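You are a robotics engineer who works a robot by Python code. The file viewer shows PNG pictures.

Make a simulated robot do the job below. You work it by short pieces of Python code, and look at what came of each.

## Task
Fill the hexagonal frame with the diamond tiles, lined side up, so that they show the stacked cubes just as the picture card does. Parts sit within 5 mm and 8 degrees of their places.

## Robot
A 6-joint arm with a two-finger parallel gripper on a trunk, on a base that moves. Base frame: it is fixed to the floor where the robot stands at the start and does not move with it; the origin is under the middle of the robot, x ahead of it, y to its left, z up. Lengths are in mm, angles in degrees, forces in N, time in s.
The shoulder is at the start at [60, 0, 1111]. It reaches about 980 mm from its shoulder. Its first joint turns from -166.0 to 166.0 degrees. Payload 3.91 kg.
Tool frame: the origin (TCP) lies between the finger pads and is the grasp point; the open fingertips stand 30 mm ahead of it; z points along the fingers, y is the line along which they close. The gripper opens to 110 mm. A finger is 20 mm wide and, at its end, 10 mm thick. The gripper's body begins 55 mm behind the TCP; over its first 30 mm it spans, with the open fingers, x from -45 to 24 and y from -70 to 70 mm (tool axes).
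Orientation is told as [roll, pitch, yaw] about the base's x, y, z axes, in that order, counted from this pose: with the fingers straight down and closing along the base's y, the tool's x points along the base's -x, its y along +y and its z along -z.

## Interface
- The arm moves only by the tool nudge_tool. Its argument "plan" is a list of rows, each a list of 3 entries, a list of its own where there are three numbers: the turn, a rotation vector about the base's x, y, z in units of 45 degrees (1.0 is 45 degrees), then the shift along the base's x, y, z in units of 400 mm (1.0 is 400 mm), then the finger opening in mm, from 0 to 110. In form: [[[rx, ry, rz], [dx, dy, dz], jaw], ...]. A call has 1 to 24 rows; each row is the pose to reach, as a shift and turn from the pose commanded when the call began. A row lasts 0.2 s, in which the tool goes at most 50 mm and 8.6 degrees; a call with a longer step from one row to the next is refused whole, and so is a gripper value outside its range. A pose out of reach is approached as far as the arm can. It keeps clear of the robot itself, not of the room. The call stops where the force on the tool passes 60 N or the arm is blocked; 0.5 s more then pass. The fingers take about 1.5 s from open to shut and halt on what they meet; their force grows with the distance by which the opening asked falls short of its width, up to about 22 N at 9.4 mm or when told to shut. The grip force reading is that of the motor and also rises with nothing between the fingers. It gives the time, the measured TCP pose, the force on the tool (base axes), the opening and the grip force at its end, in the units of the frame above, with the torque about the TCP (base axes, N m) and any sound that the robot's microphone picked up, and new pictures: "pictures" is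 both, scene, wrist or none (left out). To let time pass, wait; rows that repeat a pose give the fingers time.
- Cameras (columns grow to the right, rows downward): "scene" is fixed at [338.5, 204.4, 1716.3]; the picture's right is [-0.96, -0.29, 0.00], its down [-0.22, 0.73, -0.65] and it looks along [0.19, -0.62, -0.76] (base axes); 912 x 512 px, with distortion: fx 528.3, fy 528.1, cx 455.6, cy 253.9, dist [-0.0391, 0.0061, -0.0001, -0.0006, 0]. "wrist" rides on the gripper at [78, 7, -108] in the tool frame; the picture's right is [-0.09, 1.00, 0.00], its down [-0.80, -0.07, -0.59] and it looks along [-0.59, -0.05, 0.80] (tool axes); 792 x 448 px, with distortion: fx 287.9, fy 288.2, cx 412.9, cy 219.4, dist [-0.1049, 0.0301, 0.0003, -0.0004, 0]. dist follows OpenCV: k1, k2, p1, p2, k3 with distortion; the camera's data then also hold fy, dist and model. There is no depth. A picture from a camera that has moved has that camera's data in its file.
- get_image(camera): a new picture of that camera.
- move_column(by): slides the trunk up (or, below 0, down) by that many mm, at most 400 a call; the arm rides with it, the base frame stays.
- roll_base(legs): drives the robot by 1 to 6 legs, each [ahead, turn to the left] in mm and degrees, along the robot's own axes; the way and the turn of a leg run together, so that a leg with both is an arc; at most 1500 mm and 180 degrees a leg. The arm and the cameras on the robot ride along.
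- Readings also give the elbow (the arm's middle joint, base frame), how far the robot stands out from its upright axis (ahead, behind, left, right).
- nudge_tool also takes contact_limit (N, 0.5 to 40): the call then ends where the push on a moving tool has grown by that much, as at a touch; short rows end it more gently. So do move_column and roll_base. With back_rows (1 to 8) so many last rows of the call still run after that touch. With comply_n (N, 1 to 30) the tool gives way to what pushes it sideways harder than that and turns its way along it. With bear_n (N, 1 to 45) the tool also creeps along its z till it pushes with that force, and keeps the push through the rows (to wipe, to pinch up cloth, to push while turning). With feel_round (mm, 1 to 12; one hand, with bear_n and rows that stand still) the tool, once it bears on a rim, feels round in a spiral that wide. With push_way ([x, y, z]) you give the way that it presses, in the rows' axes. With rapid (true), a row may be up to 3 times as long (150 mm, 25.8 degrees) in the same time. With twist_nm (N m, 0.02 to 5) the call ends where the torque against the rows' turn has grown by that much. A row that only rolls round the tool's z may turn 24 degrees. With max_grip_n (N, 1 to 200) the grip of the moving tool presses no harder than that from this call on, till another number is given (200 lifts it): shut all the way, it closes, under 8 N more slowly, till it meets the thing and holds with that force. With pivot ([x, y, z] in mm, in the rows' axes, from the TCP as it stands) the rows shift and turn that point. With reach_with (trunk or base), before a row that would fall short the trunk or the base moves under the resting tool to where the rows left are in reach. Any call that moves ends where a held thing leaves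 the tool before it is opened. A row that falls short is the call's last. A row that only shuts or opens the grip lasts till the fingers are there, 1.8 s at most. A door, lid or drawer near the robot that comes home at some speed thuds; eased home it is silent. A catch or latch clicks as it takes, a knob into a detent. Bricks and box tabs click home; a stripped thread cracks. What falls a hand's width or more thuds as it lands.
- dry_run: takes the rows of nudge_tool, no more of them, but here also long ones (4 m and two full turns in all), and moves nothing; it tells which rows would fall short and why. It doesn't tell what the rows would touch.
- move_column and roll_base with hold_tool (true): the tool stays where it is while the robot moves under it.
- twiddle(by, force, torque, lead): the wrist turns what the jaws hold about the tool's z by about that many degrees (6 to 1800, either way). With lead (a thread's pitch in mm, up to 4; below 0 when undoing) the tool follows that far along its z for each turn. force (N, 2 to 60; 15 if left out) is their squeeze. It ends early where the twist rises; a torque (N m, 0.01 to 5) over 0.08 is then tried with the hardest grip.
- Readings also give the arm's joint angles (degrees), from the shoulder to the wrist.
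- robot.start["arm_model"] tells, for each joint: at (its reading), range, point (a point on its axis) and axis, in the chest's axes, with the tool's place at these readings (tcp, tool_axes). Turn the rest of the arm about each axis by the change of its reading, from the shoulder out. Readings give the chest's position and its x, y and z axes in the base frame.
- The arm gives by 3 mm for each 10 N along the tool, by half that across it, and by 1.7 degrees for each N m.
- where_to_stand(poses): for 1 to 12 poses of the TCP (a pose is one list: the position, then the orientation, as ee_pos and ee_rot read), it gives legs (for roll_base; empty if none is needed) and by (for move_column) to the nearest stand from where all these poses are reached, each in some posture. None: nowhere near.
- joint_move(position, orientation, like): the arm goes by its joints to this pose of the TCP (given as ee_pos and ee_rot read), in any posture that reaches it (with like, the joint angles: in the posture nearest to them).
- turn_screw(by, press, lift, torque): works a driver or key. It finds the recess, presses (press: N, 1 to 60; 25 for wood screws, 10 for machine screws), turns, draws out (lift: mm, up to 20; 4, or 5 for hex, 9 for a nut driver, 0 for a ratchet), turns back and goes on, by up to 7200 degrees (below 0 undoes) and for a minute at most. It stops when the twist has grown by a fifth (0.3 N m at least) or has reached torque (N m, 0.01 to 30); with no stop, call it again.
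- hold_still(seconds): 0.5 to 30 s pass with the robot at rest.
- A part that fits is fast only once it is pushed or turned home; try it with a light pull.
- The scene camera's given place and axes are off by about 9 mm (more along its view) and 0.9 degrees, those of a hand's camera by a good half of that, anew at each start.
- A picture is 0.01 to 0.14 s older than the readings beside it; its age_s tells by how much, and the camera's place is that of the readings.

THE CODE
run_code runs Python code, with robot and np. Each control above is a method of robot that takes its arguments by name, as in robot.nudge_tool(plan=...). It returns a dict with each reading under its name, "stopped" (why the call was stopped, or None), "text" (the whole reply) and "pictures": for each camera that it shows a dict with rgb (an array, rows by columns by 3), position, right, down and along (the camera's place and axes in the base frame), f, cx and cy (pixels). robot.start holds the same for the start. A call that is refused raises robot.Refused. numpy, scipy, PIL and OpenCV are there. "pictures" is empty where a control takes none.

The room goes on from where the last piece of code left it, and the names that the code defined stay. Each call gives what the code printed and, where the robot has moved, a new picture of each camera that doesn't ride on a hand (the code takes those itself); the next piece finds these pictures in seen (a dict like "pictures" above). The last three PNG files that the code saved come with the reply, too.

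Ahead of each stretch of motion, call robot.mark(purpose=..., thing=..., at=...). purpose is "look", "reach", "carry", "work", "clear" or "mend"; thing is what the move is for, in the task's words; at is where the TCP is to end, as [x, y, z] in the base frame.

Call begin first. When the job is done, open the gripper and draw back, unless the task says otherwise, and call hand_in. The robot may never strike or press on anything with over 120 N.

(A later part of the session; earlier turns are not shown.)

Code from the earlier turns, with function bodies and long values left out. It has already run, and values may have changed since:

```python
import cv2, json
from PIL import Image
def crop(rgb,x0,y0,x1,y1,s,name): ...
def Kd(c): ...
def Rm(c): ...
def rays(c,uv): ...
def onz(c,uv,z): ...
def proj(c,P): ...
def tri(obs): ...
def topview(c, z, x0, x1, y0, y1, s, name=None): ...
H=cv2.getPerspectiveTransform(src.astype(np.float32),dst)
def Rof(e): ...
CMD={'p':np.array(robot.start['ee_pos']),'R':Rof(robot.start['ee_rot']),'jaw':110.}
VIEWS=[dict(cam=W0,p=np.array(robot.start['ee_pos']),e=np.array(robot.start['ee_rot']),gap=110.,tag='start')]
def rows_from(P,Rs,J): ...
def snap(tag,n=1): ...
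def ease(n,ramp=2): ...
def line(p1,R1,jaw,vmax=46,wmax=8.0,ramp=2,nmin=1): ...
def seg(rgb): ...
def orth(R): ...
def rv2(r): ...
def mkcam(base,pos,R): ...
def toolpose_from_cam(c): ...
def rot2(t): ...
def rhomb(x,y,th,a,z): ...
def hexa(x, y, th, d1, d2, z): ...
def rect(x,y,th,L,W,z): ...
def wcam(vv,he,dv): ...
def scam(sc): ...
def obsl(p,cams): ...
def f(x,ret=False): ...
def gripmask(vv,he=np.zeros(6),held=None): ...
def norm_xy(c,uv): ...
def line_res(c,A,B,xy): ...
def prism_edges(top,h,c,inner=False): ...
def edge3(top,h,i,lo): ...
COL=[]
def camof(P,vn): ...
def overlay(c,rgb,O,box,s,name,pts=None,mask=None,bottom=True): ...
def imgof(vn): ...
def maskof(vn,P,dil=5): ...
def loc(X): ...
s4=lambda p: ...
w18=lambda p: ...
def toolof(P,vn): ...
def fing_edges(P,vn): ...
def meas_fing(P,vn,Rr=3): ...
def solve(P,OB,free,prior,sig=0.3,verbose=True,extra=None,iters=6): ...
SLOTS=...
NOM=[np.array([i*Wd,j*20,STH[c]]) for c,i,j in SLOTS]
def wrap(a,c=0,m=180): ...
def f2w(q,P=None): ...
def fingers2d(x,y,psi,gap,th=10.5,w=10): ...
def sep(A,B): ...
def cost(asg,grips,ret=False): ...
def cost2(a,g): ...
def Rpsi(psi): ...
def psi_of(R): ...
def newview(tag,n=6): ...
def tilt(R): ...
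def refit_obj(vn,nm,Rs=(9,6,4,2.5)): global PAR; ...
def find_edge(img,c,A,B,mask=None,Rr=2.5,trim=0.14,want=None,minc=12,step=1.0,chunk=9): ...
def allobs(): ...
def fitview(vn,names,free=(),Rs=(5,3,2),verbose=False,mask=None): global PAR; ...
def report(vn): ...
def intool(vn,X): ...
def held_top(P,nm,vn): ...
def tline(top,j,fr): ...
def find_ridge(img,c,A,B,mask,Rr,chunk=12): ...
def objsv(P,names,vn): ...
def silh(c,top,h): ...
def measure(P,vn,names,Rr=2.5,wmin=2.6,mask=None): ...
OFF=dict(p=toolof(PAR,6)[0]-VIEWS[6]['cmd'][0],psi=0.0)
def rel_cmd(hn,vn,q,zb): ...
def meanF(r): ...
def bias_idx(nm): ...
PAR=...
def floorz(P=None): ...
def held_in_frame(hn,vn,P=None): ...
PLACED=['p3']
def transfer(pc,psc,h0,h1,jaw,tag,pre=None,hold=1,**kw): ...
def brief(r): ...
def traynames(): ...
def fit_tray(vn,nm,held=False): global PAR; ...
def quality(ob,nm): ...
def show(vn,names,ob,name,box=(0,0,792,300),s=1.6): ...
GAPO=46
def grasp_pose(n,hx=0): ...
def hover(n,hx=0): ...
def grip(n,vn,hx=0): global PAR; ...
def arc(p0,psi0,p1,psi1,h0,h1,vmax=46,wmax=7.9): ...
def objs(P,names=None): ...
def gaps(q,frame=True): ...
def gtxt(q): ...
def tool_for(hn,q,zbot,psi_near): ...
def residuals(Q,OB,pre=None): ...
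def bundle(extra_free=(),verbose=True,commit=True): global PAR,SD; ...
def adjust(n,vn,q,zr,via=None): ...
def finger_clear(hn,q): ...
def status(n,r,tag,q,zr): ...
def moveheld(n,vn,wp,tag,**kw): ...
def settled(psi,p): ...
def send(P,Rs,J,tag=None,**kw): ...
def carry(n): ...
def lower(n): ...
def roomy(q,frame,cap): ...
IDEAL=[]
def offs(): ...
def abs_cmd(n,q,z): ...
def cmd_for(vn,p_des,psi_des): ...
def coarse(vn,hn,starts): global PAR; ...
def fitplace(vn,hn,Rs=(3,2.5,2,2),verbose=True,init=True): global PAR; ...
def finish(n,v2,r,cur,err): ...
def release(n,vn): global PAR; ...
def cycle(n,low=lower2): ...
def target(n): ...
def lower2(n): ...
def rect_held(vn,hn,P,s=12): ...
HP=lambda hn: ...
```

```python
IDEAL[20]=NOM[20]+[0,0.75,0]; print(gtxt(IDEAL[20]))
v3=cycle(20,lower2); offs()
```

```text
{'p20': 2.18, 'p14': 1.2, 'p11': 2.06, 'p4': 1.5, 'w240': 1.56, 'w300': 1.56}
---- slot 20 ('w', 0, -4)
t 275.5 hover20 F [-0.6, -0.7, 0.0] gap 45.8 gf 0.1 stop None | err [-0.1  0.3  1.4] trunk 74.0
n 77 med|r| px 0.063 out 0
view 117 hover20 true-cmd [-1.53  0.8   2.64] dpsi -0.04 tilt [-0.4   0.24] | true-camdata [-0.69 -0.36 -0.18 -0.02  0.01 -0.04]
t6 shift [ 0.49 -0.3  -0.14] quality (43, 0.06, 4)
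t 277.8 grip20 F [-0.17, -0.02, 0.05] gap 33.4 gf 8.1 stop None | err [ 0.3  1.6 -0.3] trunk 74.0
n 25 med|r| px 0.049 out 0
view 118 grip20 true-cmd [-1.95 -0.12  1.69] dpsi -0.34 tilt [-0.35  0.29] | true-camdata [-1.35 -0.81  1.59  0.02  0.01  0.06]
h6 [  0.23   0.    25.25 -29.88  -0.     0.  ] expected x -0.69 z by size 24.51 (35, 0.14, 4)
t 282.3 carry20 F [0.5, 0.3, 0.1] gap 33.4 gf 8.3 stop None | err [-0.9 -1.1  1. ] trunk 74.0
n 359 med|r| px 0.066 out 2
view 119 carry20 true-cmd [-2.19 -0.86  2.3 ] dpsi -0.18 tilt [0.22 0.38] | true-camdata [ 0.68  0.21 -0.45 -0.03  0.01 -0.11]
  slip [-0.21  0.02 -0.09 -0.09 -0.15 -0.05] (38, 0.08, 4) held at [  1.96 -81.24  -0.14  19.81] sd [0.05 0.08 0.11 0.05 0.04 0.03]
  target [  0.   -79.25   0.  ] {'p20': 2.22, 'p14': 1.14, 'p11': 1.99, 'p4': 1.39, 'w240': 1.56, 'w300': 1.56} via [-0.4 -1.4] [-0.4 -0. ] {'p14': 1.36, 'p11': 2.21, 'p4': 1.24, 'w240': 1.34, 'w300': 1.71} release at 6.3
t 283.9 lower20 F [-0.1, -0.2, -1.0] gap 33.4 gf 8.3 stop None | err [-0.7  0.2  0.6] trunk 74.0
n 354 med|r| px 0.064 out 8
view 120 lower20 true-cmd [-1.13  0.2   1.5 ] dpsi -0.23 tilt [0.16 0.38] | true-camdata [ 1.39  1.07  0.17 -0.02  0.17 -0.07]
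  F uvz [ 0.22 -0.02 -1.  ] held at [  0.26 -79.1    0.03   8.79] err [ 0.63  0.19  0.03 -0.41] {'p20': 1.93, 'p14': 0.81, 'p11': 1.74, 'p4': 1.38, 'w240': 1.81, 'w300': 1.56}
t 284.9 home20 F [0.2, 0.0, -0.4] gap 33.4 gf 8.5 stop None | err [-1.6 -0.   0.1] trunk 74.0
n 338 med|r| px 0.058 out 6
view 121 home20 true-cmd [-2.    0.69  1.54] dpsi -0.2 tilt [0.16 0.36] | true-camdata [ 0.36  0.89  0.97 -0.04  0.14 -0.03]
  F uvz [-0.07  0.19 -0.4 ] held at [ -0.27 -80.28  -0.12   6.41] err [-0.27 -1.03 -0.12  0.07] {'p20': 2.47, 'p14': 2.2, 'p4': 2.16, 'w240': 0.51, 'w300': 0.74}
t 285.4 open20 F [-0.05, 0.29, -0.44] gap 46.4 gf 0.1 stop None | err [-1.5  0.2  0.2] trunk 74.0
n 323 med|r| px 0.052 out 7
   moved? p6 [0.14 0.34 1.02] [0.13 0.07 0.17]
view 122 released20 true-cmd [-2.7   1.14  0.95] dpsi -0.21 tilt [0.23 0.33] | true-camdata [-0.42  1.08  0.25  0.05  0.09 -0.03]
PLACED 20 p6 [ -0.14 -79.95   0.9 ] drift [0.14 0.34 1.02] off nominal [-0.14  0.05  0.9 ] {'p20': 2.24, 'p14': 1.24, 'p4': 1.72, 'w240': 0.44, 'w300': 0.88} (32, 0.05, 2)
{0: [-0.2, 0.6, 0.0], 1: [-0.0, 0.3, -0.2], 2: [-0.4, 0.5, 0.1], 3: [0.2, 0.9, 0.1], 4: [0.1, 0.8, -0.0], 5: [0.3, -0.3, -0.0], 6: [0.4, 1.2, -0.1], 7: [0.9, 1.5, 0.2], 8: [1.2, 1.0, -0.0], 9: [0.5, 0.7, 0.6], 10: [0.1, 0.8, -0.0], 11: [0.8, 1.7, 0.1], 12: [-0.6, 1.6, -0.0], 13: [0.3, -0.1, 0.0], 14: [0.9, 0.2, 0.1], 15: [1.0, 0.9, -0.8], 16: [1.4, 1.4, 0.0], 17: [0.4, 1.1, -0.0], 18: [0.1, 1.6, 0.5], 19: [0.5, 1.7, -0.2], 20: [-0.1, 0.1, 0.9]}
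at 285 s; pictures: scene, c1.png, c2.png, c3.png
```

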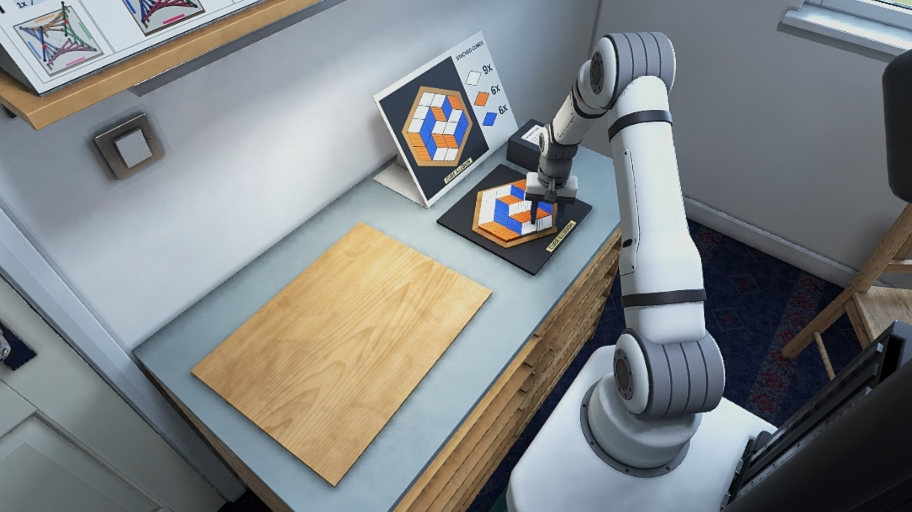

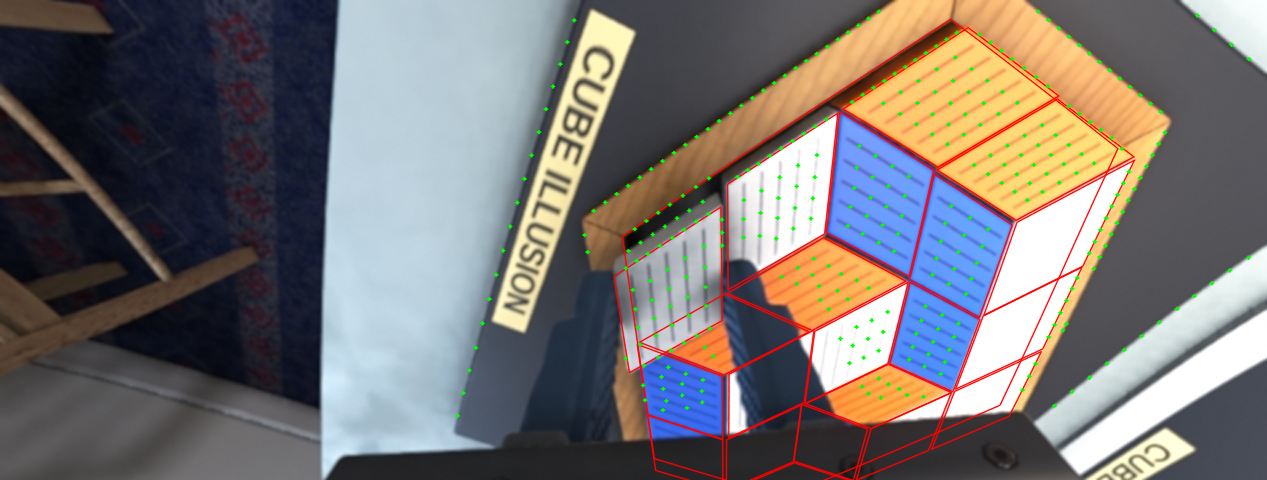

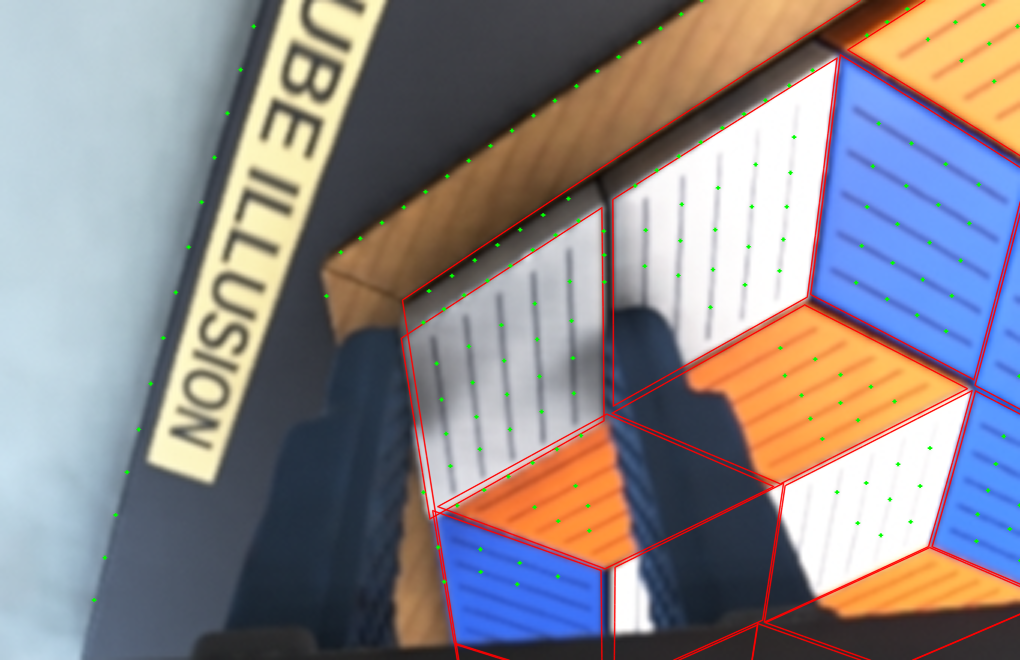

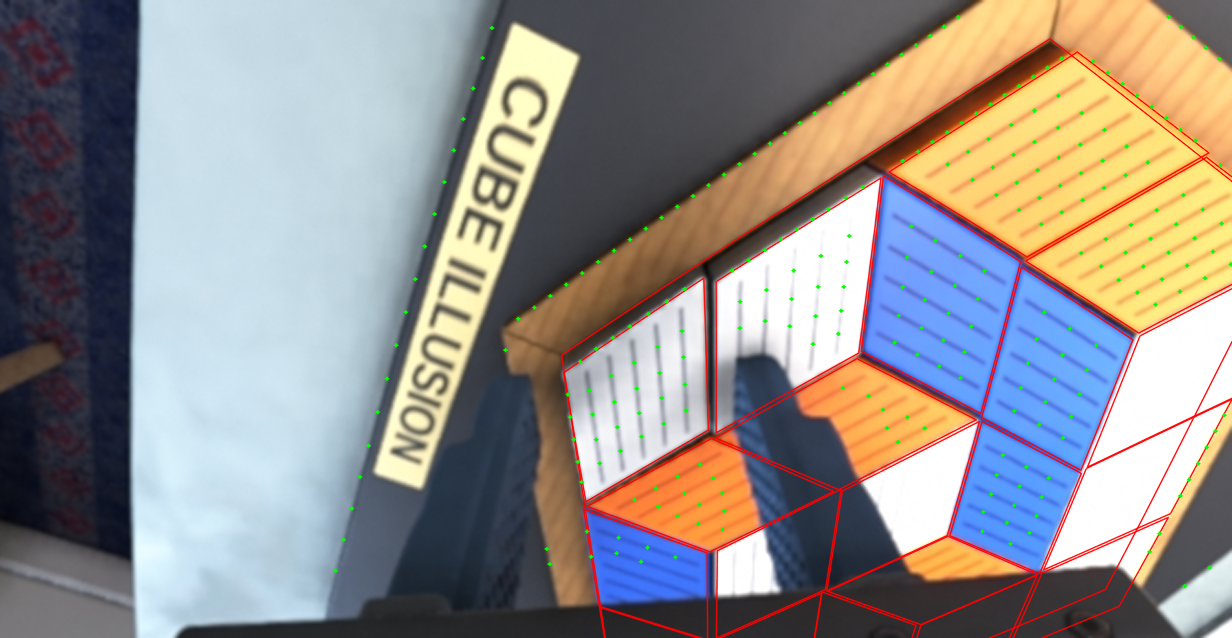

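```python
goal=np.r_[f2w(np.array([20,-165,0.]))[:2],975.]
robot.mark(purpose='clear',thing='hexagonal frame with the diamond tiles',at=goal.round(1).tolist())
p0=CMD['p'].copy(); ps0=psi_of(CMD['R'])
B,a=arc(p0+[0,0,7],ps0,goal,ps0,70,-20,vmax=36)
P=[p0+[0,0,7]]+B; J=[GAPO,GAPO]+[110]*(len(P)-2); Rs=[Rpsi(ps0)]*len(P)
print(robot.dry_run(plan=rows_from(P,Rs,J))['text'])
r=send(P,Rs,J,tag='back'); print(r['ee_pos'],r['finger_gap'])
vf=newview('final',6)
ob,sd=fitplace(vf,None); report(vf)
key='v%d'%vf
for Rr in (2.5,2):
    ob=measure(PAR,vf,['fi','fo','board']+PLACED,Rr)
    pr={p:(PAR[p].copy(),np.array([.6,.6,.8])) for p in PLACED}; pr[key]=(0,np.array([1.5,1.5,1.5,.15,.15,.2]))
    Q,sd=solve(PAR,ob,[key]+PLACED,pr)
for i,p in enumerate(PLACED):
    d=Q[p]-NOM[i]; print(i,SLOTS[i][0],COL[int(p[1:])],d.round(1),'change',(Q[p]-PAR[p]).round(1),quality(ob,p))
Image.fromarray(VIEWS[vf]['cam']['rgb']).resize((1584,896),Image.BICUBIC).save('c1.png')
def frameview(c,s=3.2):
    fr=PAR['frame']; a,b=np.meshgrid(np.arange(-141,141,1/s),np.arange(148,-148,-1/s)); W_=np.c_[a.ravel(),b.ravel()]@rot2(fr[2]).T+fr[:2]
    uv=proj(c,np.c_[W_,np.full(len(W_),fr[6]+PAR['ptop'][0])]).astype(np.float32)
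    return cv2.remap(c['rgb'],uv[:,0].reshape(a.shape),uv[:,1].reshape(a.shape),cv2.INTER_CUBIC)
sN=robot.get_image(camera='scene')['pictures']['scene']; cs=dict(camof(PAR,'S')); cs['rgb']=sN['rgb']
A_=frameview(camof(PAR,vf)); B_=frameview(cs); C_=cv2.resize(cv2.warpPerspective(sN['rgb'],H,(900,950),flags=cv2.INTER_CUBIC),A_.shape[1::-1])
Image.fromarray(np.hstack([C_,A_,B_])).resize((1950,682),Image.LANCZOS).save('c2.png')
overlay(cs,sN['rgb'],objs(PAR,PLACED+['fo','board']),(420,150,610,285),7,'c3.png',bottom=False);
```

```text
every row is in reach
t 287.4 back F [-0.1, 0.6, 0.2] gap 109.9 gf 0.0 stop None | err [0.5 1.  1.6] trunk 74.0
[316.5, -705.3, 976.6] 109.9
n 204 med|r| px 0.105 out 3
view 123 final true-cmd [0.39 1.98 2.56] dpsi -0.14 tilt [-0.18  0.15] | true-camdata [-0.46  1.21  0.88 -0.18 -0.04  0.04]
n 204 med|r| px 0.056 out 0
n 204 med|r| px 0.056 out 0
0 w w [-0.   0.9  0. ] change [0.2 0.3 0. ] (4, 0.17, 2)
1 w w [-0.   0.3 -0.2] change [0. 0. 0.] (0, 9, 0)
2 w w [-0.5  0.6  0.1] change [-0.1  0.1 -0.1] (4, 0.17, 1)
3 w w [0.2 0.9 0.2] change [-0.   0.   0.1] (5, 0.04, 1)
4 o o [ 0.1  0.8 -0.1] change [-0.1  0.  -0.1] (2, 0.08, 1)
5 b b [ 0.3 -0.3 -0. ] change [0. 0. 0.] (0, 9, 0)
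6 o o [ 0.4  1.2 -0.1] change [0. 0. 0.] (0, 9, 0)
7 b b [0.8 1.5 0.3] change [-0.2 -0.   0.1] (9, 0.1, 0)
8 b b [ 1.1  1.  -0.1] change [-0.2  0.  -0. ] (10, 0.13, 0)
9 o o [0.7 0.6 1. ] change [ 0.2 -0.1  0.4] (18, 0.05, 1)
10 w w [ 0.1  0.8 -0. ] change [0. 0. 0.] (0, 9, 0)
11 w w [0.8 1.7 0.1] change [0. 0. 0.] (0, 9, 0)
12 w w [-0.6  1.6 -0. ] change [0. 0. 0.] (0, 9, 0)
13 b b [ 0.5 -0.3  0.1] change [ 0.3 -0.2  0.1] (4, 0.38, 2)
14 b b [0.8 0.2 0.1] change [-0.  0.  0.] (13, 0.04, 1)
15 o o [ 1.   0.9 -0.8] change [0. 0. 0.] (0, 9, 0)
16 o o [1.4 1.4 0. ] change [0.  0.1 0. ] (10, 0.1, 0)
17 b b [ 0.3  1.1 -0. ] change [-0.1  0.   0. ] (10, 0.12, 0)
18 o o [0.5 1.2 0.2] change [ 0.5 -0.4 -0.3] (21, 0.02, 2)
19 w w [0.4 1.7 0.1] change [-0.  -0.1  0.2] (5, 0.16, 1)
20 w w [-0.1 -0.1  1.1] change [ 0.1 -0.1  0.2] (7, 0.09, 2)
at 287 s; pictures: scene, c1.png, c2.png, c3.png
```

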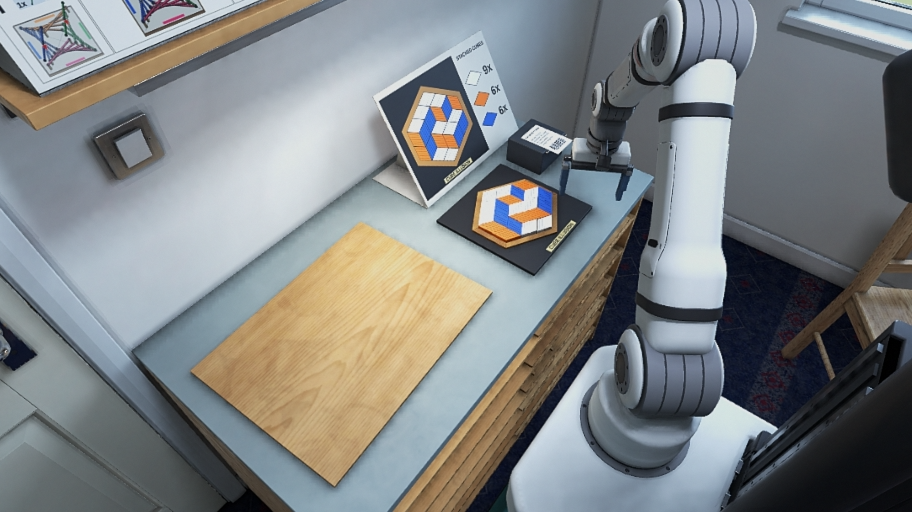

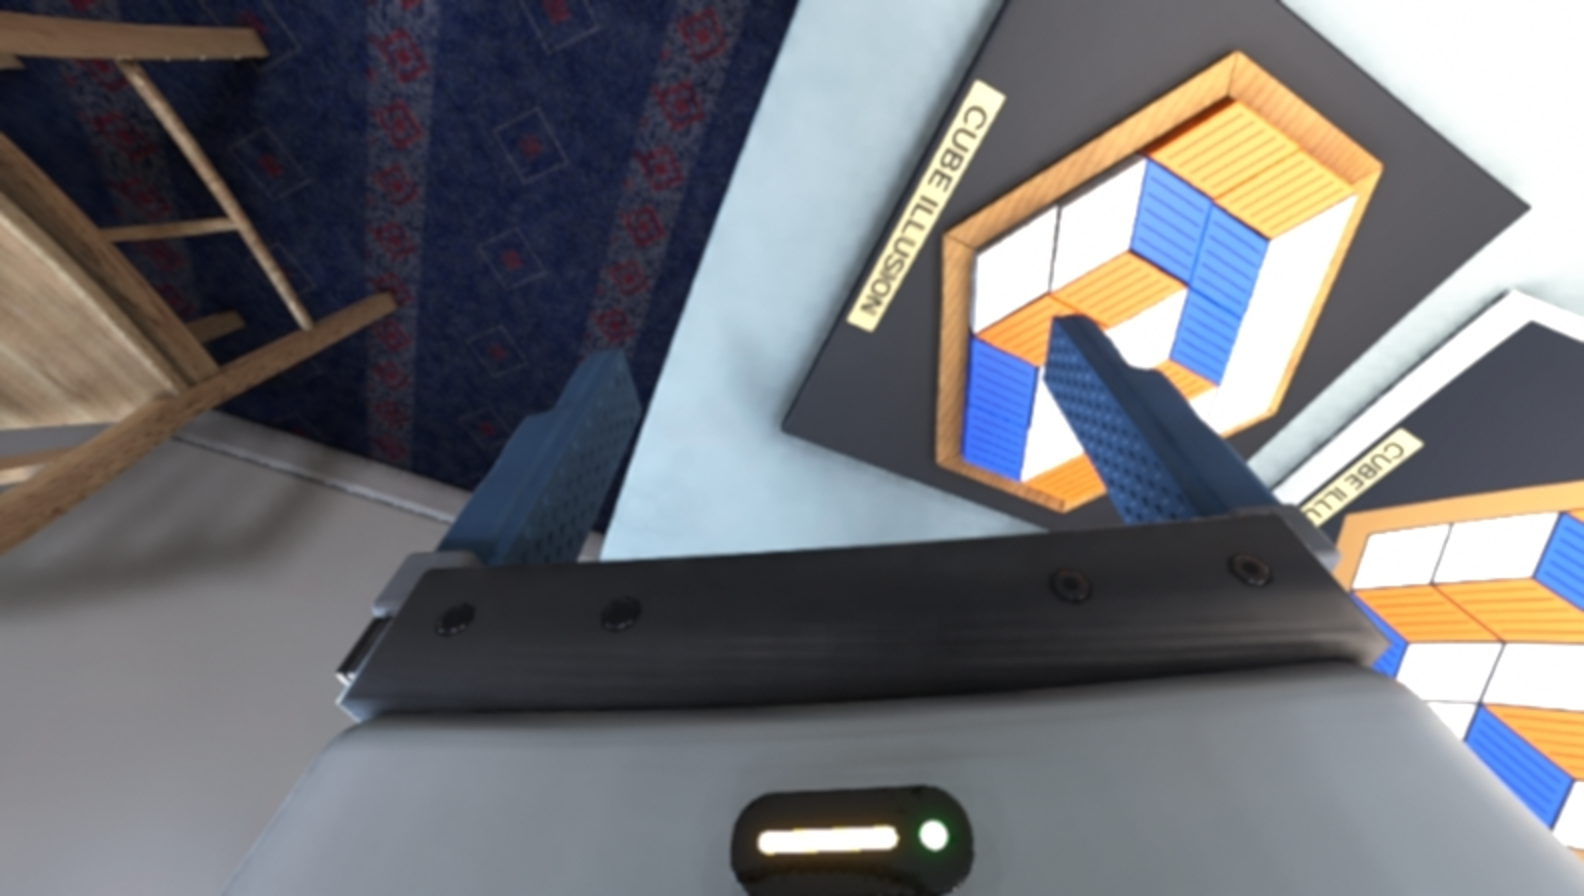

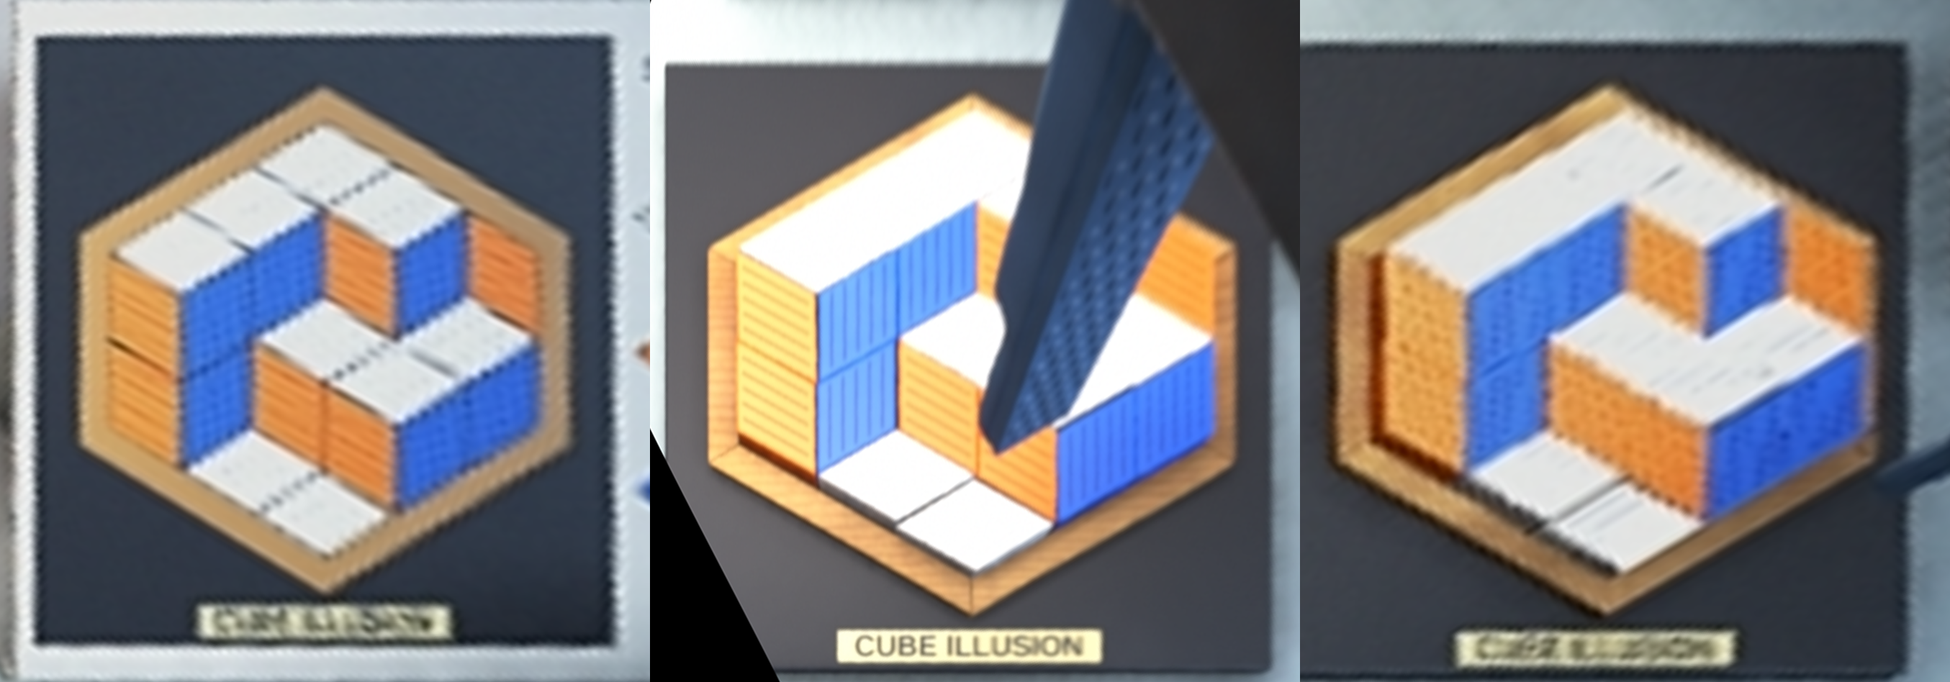

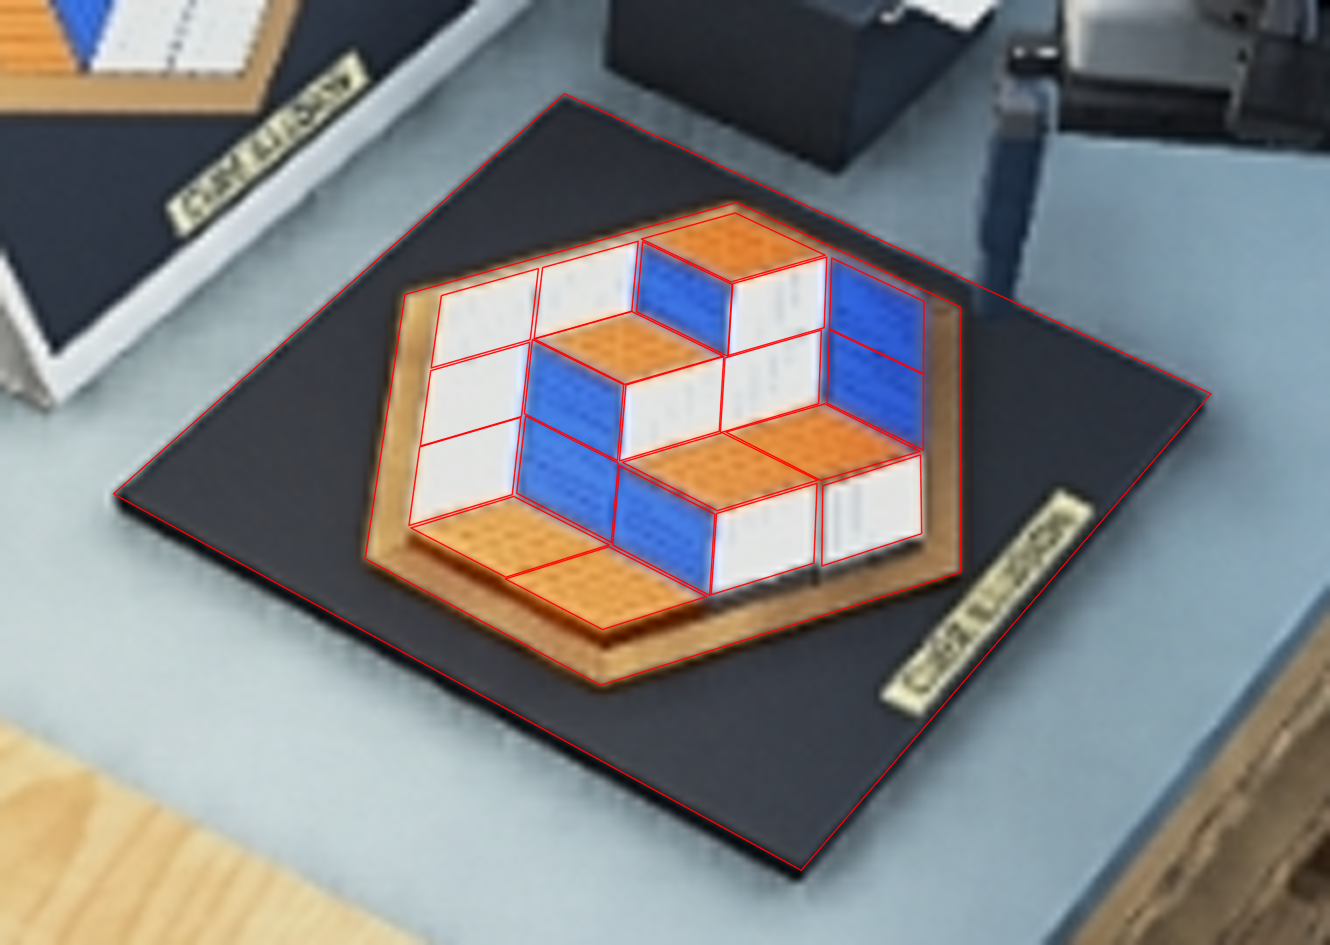

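Request:
hand_in()

```text
Handed in.
```

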